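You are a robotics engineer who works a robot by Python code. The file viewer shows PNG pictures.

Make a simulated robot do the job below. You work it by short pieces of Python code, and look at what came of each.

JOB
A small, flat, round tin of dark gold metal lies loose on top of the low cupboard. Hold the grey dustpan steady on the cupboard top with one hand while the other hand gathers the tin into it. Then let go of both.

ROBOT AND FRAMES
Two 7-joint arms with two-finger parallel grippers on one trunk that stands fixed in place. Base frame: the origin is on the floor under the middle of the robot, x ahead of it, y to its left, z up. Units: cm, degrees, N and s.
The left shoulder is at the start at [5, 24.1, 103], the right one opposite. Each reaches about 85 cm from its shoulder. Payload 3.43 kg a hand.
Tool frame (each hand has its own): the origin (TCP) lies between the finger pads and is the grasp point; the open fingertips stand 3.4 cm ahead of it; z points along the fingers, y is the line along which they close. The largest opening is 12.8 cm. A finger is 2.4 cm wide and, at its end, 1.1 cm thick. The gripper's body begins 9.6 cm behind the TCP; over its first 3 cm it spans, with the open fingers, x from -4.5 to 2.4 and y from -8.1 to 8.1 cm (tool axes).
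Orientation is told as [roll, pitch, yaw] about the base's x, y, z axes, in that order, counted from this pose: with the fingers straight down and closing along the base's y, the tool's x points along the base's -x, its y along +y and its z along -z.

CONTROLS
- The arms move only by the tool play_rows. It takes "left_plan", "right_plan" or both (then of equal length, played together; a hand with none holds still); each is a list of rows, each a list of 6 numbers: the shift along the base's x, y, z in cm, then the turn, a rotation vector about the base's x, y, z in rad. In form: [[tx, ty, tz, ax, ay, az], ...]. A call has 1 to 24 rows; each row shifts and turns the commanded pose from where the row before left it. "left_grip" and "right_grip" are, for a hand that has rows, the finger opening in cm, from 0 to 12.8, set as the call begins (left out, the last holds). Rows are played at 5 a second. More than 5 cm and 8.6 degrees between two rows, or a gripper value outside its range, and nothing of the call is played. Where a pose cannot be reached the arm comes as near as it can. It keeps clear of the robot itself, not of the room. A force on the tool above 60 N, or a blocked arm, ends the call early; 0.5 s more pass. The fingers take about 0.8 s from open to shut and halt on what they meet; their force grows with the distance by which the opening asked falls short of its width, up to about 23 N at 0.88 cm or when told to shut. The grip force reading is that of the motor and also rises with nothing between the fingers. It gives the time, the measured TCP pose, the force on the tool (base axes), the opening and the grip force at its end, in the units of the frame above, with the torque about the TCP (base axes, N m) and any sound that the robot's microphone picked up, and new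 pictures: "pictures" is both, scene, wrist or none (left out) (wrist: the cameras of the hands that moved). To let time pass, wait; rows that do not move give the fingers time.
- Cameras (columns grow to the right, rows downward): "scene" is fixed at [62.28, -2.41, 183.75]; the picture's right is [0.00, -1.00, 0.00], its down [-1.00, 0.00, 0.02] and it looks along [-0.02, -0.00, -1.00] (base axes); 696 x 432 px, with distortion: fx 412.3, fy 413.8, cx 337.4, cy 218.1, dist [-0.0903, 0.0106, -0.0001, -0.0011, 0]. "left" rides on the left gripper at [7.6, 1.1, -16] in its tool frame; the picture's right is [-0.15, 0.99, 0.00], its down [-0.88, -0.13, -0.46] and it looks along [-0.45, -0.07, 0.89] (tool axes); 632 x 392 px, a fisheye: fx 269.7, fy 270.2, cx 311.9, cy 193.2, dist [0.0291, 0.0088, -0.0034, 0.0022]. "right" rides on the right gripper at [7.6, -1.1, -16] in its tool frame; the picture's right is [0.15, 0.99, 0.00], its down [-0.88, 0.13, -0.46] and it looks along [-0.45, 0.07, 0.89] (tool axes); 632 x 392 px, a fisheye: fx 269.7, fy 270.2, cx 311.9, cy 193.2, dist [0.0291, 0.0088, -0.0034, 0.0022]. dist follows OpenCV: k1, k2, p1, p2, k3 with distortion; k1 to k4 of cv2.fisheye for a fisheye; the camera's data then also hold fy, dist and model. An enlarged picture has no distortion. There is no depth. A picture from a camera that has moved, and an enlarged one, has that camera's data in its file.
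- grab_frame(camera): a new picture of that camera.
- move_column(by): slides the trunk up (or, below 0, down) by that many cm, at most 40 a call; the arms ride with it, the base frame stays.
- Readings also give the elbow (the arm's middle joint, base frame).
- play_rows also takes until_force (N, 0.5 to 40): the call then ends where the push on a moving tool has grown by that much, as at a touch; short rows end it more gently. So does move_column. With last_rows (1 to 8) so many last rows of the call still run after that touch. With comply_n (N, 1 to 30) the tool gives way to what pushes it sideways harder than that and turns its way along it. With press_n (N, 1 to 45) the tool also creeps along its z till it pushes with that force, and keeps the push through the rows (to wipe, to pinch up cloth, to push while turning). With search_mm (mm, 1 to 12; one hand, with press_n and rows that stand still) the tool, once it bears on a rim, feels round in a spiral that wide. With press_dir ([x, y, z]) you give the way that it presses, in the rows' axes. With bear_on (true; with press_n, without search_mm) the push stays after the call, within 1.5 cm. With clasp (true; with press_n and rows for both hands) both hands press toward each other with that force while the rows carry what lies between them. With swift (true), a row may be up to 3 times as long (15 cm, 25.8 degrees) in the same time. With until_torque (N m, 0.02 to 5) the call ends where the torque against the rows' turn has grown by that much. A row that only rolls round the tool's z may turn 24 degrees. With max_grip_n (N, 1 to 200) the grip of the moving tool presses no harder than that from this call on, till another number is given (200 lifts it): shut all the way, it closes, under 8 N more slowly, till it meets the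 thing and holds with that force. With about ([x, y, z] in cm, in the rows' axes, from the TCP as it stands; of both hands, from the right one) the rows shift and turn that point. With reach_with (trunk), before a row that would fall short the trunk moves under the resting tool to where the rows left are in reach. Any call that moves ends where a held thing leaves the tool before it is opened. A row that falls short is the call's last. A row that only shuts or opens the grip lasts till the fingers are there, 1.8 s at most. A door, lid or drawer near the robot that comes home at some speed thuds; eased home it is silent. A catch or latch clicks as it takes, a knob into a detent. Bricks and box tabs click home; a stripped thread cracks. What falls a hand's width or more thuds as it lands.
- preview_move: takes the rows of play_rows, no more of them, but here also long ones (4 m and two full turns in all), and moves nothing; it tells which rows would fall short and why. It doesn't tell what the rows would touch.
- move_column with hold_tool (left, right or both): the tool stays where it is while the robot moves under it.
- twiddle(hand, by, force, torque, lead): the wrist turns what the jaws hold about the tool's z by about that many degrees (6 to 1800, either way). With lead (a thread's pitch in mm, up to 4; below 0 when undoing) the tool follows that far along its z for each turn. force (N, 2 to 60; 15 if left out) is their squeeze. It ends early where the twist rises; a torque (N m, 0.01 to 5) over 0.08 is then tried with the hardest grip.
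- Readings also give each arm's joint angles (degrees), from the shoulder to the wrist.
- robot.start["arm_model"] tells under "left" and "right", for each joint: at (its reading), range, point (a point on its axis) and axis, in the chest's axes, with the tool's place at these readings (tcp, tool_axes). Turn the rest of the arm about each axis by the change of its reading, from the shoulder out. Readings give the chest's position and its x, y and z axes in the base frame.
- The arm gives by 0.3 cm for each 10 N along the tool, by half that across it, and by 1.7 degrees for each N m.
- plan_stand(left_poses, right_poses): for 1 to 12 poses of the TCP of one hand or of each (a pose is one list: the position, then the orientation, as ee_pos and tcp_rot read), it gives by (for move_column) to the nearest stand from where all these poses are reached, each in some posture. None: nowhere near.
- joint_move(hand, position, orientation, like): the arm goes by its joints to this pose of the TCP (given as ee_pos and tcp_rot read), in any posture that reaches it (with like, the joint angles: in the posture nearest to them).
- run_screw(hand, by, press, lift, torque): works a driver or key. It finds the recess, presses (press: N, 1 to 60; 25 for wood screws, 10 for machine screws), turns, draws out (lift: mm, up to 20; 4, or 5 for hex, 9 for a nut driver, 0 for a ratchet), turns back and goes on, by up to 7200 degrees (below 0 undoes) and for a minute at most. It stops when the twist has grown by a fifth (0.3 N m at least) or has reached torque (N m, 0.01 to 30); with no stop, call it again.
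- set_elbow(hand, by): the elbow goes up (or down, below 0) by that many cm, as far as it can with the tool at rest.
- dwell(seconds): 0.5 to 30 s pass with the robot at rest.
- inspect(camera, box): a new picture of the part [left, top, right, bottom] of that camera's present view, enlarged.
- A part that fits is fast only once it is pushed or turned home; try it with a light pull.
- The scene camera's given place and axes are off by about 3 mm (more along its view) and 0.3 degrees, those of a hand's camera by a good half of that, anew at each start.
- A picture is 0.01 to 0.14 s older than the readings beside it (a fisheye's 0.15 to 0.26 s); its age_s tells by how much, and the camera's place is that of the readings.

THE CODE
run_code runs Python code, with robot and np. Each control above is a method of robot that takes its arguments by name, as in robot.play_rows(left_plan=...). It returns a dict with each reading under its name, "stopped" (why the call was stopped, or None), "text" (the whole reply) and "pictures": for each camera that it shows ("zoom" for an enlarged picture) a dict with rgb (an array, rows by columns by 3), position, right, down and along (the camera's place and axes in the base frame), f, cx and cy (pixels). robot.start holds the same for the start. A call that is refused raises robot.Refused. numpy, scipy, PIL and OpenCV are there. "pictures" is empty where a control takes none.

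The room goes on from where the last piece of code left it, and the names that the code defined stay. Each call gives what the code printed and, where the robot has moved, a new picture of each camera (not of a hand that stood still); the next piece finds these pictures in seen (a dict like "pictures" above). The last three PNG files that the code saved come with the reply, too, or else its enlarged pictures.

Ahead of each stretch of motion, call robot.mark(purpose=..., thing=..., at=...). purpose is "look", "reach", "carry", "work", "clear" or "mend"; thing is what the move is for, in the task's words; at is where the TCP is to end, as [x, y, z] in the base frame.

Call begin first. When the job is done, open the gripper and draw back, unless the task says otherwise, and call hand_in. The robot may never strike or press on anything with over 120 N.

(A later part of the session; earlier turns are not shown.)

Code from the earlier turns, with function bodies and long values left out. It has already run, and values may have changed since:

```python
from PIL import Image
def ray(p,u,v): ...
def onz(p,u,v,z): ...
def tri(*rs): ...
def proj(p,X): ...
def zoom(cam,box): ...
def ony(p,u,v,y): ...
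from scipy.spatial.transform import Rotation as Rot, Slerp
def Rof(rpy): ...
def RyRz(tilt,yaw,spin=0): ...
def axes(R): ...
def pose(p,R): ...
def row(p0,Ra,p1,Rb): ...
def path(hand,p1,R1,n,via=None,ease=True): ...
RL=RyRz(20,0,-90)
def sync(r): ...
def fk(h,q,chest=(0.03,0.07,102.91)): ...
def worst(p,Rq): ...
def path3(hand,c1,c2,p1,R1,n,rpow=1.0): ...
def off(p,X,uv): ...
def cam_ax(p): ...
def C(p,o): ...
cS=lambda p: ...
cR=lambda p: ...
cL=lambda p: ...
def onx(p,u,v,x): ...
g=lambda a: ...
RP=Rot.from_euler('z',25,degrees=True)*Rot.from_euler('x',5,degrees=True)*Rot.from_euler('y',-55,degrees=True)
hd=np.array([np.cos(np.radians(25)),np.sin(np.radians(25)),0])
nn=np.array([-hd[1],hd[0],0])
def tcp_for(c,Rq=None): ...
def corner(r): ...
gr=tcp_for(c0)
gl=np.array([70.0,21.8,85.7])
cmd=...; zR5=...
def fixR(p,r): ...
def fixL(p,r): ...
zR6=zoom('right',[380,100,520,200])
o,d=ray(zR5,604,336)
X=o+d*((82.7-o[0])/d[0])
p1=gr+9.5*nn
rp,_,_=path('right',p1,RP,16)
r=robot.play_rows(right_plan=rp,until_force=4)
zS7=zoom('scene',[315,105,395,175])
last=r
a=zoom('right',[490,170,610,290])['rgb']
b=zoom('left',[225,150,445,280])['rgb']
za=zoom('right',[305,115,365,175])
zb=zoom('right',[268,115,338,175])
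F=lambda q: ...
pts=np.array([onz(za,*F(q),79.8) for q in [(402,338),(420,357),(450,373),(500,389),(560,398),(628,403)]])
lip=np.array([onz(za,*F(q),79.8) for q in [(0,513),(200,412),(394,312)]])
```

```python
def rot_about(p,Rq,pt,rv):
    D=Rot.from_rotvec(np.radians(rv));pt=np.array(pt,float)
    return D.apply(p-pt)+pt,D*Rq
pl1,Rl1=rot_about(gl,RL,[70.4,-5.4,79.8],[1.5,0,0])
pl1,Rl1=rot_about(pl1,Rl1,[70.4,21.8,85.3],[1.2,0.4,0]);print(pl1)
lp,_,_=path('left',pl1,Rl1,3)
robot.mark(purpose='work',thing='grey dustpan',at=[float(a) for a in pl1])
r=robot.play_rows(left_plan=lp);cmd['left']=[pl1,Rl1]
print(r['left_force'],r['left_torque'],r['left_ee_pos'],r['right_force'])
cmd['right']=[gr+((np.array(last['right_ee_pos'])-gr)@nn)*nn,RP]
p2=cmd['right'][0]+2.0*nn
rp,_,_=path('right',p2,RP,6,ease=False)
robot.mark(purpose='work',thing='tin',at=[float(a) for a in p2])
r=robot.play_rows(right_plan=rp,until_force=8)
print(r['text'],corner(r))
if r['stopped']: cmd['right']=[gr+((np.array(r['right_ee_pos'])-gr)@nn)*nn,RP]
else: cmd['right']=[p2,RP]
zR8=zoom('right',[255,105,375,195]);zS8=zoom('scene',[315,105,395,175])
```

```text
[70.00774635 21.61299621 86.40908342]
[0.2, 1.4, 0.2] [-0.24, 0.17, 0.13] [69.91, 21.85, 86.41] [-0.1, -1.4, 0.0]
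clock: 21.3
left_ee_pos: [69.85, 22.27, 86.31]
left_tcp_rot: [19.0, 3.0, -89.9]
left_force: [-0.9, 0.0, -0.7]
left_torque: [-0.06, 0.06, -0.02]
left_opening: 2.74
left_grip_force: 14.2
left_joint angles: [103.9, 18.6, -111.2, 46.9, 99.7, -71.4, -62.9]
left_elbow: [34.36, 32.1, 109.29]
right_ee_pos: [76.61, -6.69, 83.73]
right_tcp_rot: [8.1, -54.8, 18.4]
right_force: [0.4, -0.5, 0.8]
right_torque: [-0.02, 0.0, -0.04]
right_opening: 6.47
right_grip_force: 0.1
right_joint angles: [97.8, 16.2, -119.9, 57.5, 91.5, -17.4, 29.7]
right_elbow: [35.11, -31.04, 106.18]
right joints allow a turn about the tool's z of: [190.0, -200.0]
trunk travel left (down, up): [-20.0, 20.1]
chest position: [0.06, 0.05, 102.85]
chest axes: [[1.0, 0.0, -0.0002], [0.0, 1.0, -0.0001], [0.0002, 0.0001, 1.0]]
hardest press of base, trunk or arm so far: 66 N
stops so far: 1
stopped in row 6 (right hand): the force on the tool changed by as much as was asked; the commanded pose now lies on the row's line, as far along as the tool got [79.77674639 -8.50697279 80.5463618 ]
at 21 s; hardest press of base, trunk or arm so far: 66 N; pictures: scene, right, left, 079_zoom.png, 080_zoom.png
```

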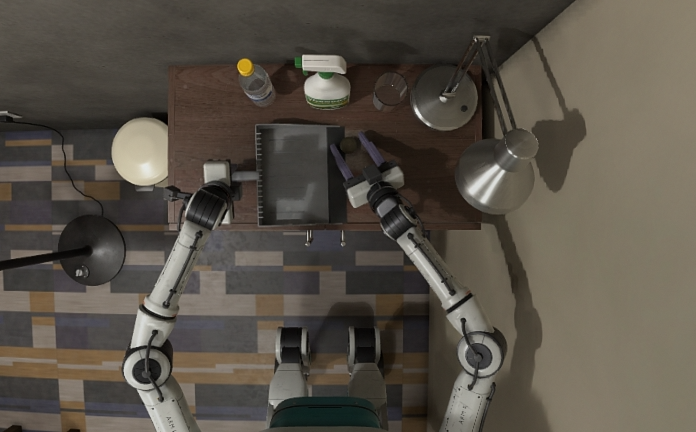

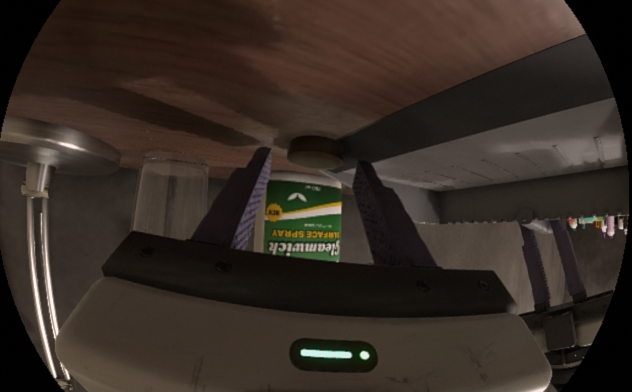

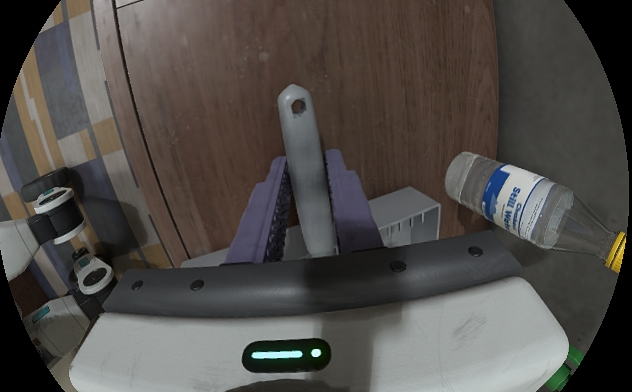

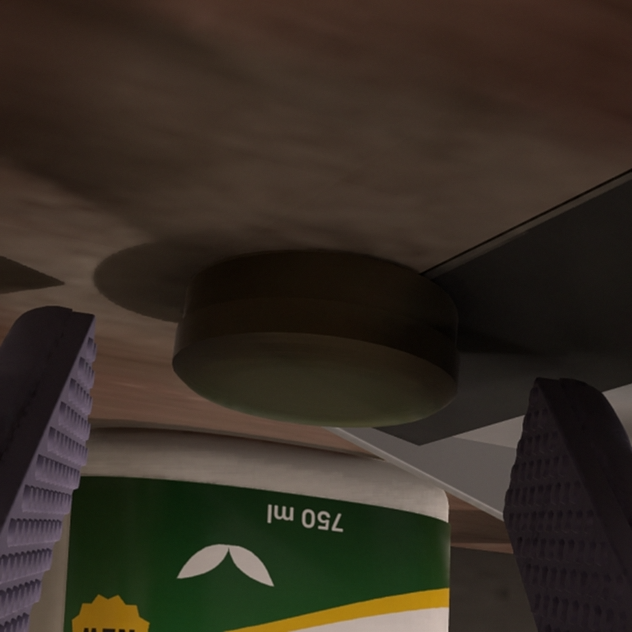

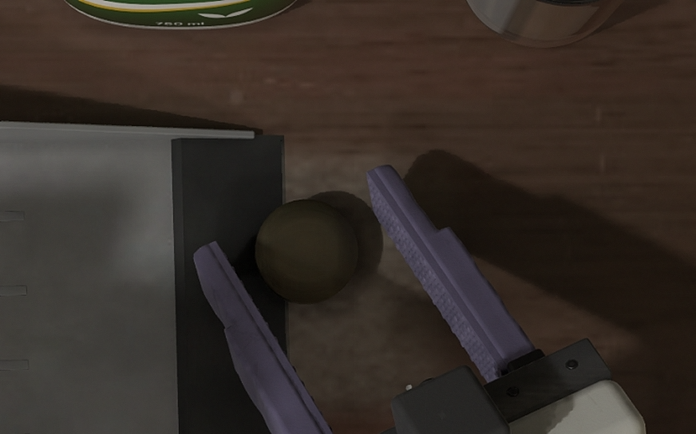

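```python
last=r
t=onz(cS(zS8),306,251,81.1);c=corner(r);print(t,(c-t)@hd,(c-t)@nn)
def surf(y): return 79.8+np.interp(y,[-5.2,-0.8],[0,0.42])+0.026*max(0,y+5.2)
def sweep(c,dist,dh,n):
    u=np.linspace(0,1,n+1);cs=[]
    for a in u:
        q=c+dist*a*nn+dh*min(1,a*4)*hd
        q[2]=c[2] if a==0 else surf(q[1])+0.42
        cs.append(q)
    return [[float(v) for v in b-a]+[0,0,0] for a,b in zip(cs[:-1],cs[1:])],cs[-1]
rp,ce=sweep(c,8.0,0.25-(c-t)@hd,14)
print(np.round(rp,2)[:,:3],ce)
robot.mark(purpose='work',thing='tin',at=[float(a) for a in tcp_for(ce)])
r=robot.play_rows(right_plan=rp,until_force=8)
print(r['text'],corner(r))
zR9=zoom('right',[255,105,375,195]);zS9=zoom('scene',[285,115,365,185])
```

```text
[78.17687592 -5.95175607 81.1       ] 0.3700938193733233 -2.9919472893332606
[[-0.27  0.5  -0.33]
 [-0.27  0.5   0.  ]
 [-0.27  0.5   0.  ]
 [-0.26  0.51  0.  ]
 [-0.24  0.52  0.  ]
 [-0.24  0.52  0.  ]
 [-0.24  0.52  0.03]
 [-0.24  0.52  0.06]
 [-0.24  0.52  0.06]
 [-0.24  0.52  0.06]
 [-0.24  0.52  0.06]
 [-0.24  0.52  0.06]
 [-0.24  0.52  0.06]
 [-0.24  0.52  0.06]] [76.28695833 -1.30726434 80.69279044]
clock: 25.0
left_ee_pos: [69.75, 22.26, 86.28]
left_tcp_rot: [18.9, 3.1, -89.8]
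left_force: [-0.9, 2.8, -1.5]
left_torque: [-0.08, 0.19, 0.06]
left_opening: 2.73
left_grip_force: 13.8
left_joint angles: [103.7, 18.5, -111.2, 46.7, 99.7, -71.4, -63.0]
left_elbow: [34.36, 32.1, 109.29]
right_ee_pos: [73.14, 0.49, 83.92]
right_tcp_rot: [8.0, -55.0, 18.3]
right_force: [0.5, -1.1, 4.6]
right_torque: [-0.17, -0.14, -0.01]
right_opening: 6.5
right_grip_force: 0.5
right_joint angles: [98.7, 11.3, -118.2, 64.8, 64.8, -23.0, 60.0]
right_elbow: [35.87, -28.48, 106.62]
right joints allow a turn about the tool's z of: [180.0, -260.0]
trunk travel left (down, up): [-20.0, 20.1]
chest position: [-0.03, -0.0, 102.98]
chest axes: [[1.0, 0.0, 0.0004], [0.0, 1.0, -0.0002], [-0.0004, 0.0002, 1.0]]
hardest press of base, trunk or arm so far: 66 N
stops so far: 1 [76.31249882 -1.33656565 80.74759804]
at 25 s; hardest press of base, trunk or arm so far: 66 N; pictures: scene, right, 083_zoom.png, 084_zoom.png
```

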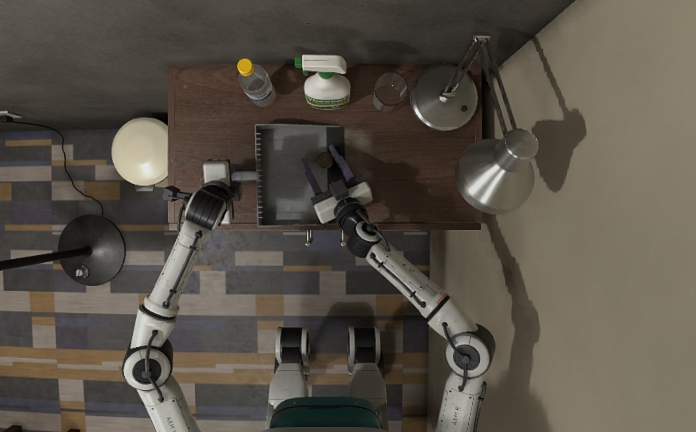

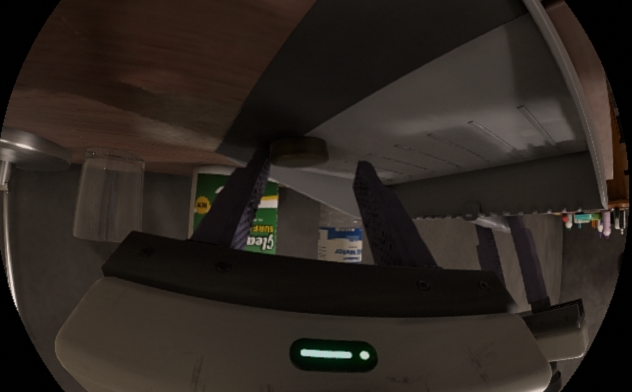

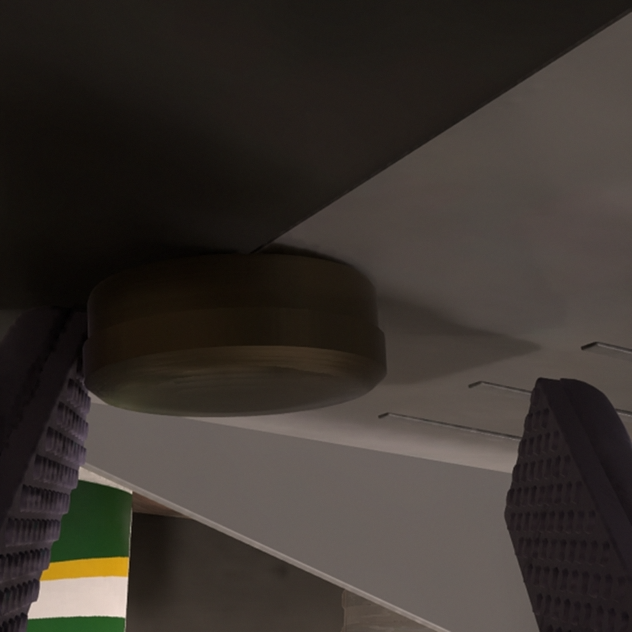

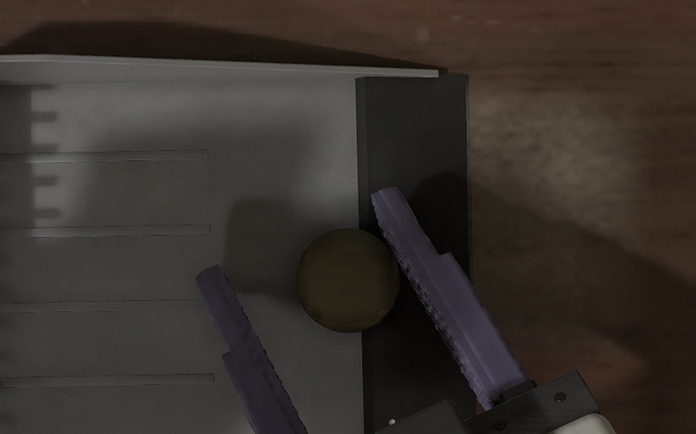

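```python
last=r
t=onz(cS(zS9),348,280,81.9);c=corner(r);print(t,(c-t)@hd,(c-t)@nn)
ds=[0.2,0.45,0.5,0.5,0.5,0.5,0.5,0.5,0.5,0.5,0.5,0.5,0.4,0.2];dz=[0.27,0.06,0,0,0,-0.08,-0.08,0,0,0,0,0,0,0]
rp=[[float(d*nn[0]),float(d*nn[1]),z,0,0,0] for d,z in zip(ds,dz)]
pe=np.array(r['right_ee_pos'])+np.array(rp)[:,:3].sum(0)
robot.mark(purpose='work',thing='tin',at=[float(a) for a in pe])
r=robot.play_rows(right_plan=rp,until_force=6)
print(r['text'],corner(r))
zR10=zoom('right',[255,105,375,195]);zS10=zoom('scene',[240,110,370,235])
```

```text
[74.40812006 -0.15725136 81.9       ] 1.2275535423414312 -1.8736469645321017
clock: 28.2
left_ee_pos: [69.99, 22.36, 86.3]
left_tcp_rot: [19.0, 3.0, -89.9]
left_force: [0.3, 0.6, -0.6]
left_torque: [0.01, 0.17, 0.07]
left_opening: 2.76
left_grip_force: 14.3
left_joint angles: [103.9, 18.5, -111.2, 46.7, 99.7, -71.5, -63.0]
left_elbow: [34.14, 32.17, 109.34]
right_ee_pos: [70.44, 6.33, 83.75]
right_tcp_rot: [8.5, -54.6, 17.9]
right_force: [-0.8, -0.1, 1.4]
right_torque: [0.01, 0.0, 0.0]
right_opening: 6.48
right_grip_force: 0.5
right_joint angles: [98.6, 5.8, -116.1, 66.7, 57.5, -28.8, 70.1]
right_elbow: [35.86, -25.33, 106.71]
right joints allow a turn about the tool's z of: [160.0, -270.0]
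trunk travel left (down, up): [-20.0, 20.1]
chest position: [0.04, 0.04, 102.96]
chest axes: [[1.0, 0.0, -0.0001], [0.0, 1.0, -0.0001], [0.0001, 0.0001, 1.0]]
hardest press of base, trunk or arm so far: 66 N
stops so far: 1 [73.58663644  4.51223523 80.54693345]
at 28 s; hardest press of base, trunk or arm so far: 66 N; pictures: scene, right, 087_zoom.png, 088_zoom.png
```

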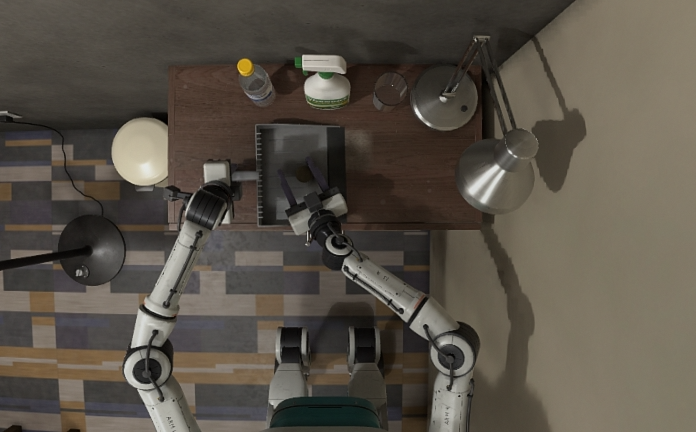

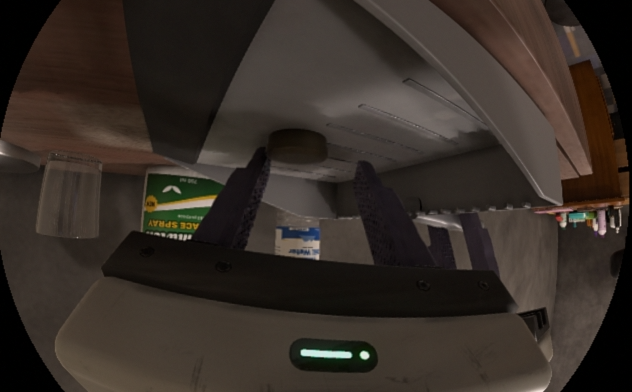

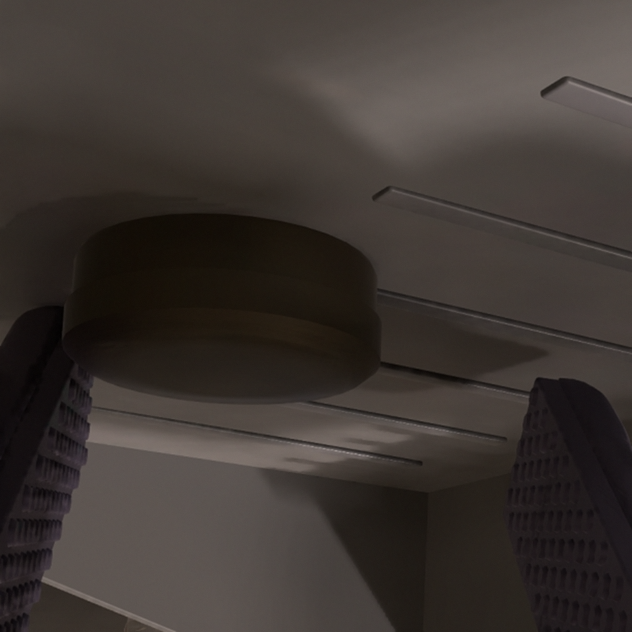

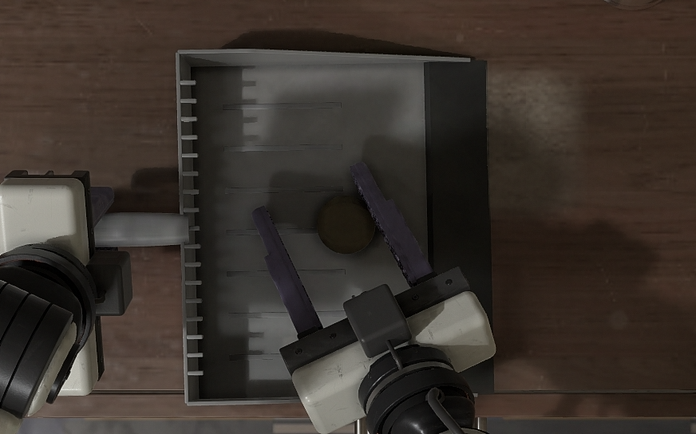

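```python
sync(r)
pl2,Rl2=rot_about(*cmd['left'],[70.4,-5.2,79.8],[-1.4,0,0])
pr2=np.array([65,2.5,96.])
rp,ps,Rs=path3('right',cmd['right'][0]+np.array([1.0,-2.0,3.0]),[69,3,93],pr2,cmd['right'][1],10)
print(min(worst(p,Rq)[2] for p,Rq in zip(ps,Rs)))
lp,_,_=path('left',pl2,Rl2,10)
robot.mark(purpose='clear',thing='tin',at=[float(a) for a in pr2])
r=robot.play_rows(left_plan=lp,right_plan=rp)
print(r['stopped'],r['left_force'],r['left_ee_pos'],r['right_elbow'])
if not r['stopped']:
    sync(r)
    pl3=cmd['left'][0]-12*axes(cmd['left'][1])[:,2]
    robot.mark(purpose='clear',thing='grey dustpan',at=[float(a) for a in pl3])
    r=robot.play_rows(left_plan=[[0]*6],left_grip=6)
    print(r['left_opening'])
    if r['left_opening']>5 and not r['stopped']:
        lp,_,_=path('left',pl3,cmd['left'][1],8)
        r=robot.play_rows(left_plan=lp)
    print(r['text'])
zE=zoom('scene',[160,30,550,260]);zE2=zoom('right',[200,0,460,150])
```

```text
-33.4
None [1.0, 0.9, 1.2] [69.92, 22.37, 85.71] [32.7, -32.2, 115.21]
6.05
clock: 33.3
left_ee_pos: [66.04, 21.76, 97.14]
left_tcp_rot: [19.3, 1.8, -89.9]
left_force: [0.0, 0.1, 0.2]
left_torque: [0.0, 0.0, -0.01]
left_opening: 6.05
left_grip_force: 0.0
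left_joint angles: [115.5, 23.1, -108.3, 55.8, 102.3, -81.1, -59.6]
left_elbow: [31.54, 34.67, 114.93]
right_ee_pos: [64.97, 2.37, 96.11]
right_tcp_rot: [8.8, -54.6, 17.8]
right_force: [-0.5, -0.2, -0.4]
right_torque: [-0.01, -0.02, 0.0]
right_opening: 6.48
right_grip_force: 0.1
right_joint angles: [115.6, 18.1, -113.2, 87.6, 67.9, -37.5, 67.6]
right_elbow: [32.7, -32.2, 115.21]
left joints allow a turn about the tool's z of: [110.0, -240.0]
trunk travel left (down, up): [-20.0, 20.1]
chest position: [0.0, -0.02, 102.88]
chest axes: [[1.0, 0.0, 0.0], [0.0, 1.0, 0.0001], [0.0, -0.0001, 1.0]]
hardest press of base, trunk or arm so far: 66 N
stops so far: 1
at 33 s; hardest press of base, trunk or arm so far: 66 N; pictures: scene, right, left, 093_zoom.png, 094_zoom.png
```

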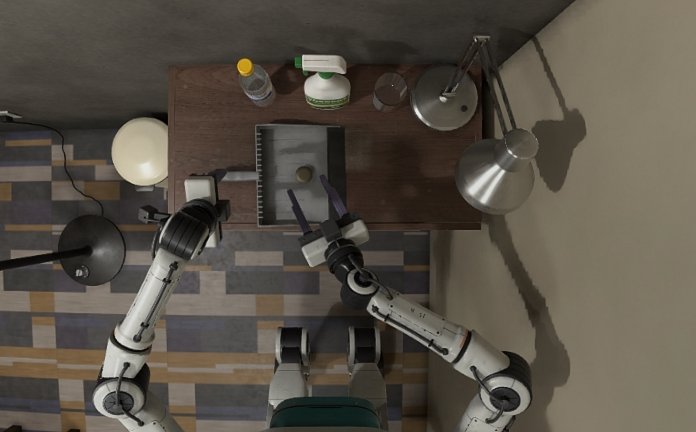

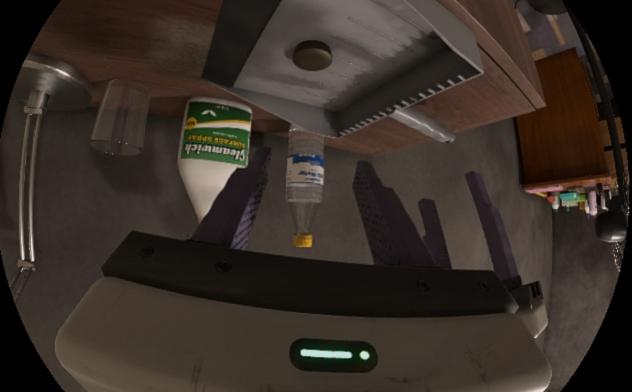

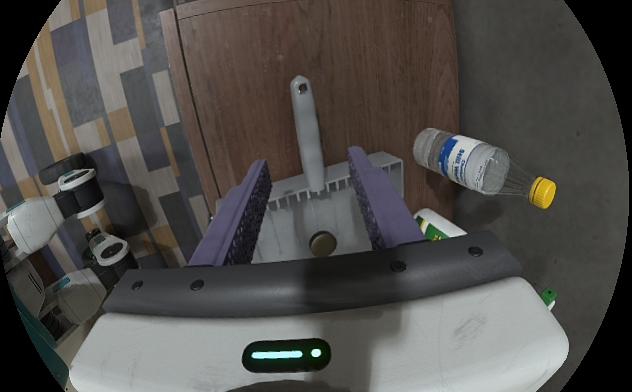

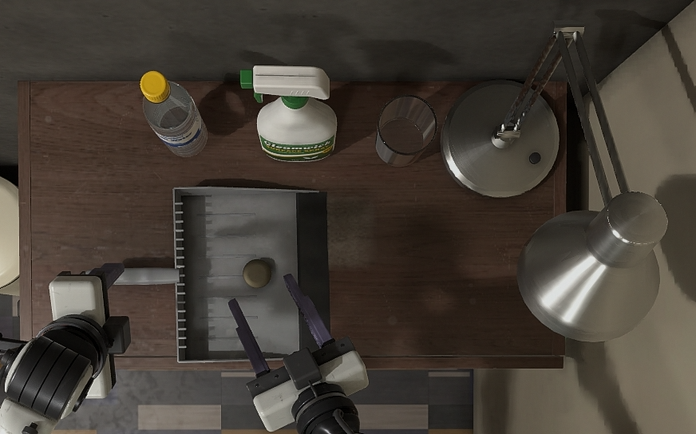

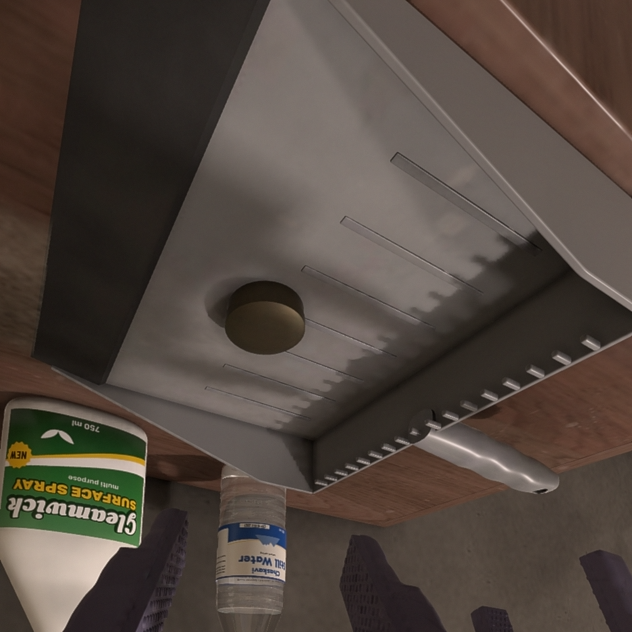

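Request:
hand_in()

```text
Handed in.
```

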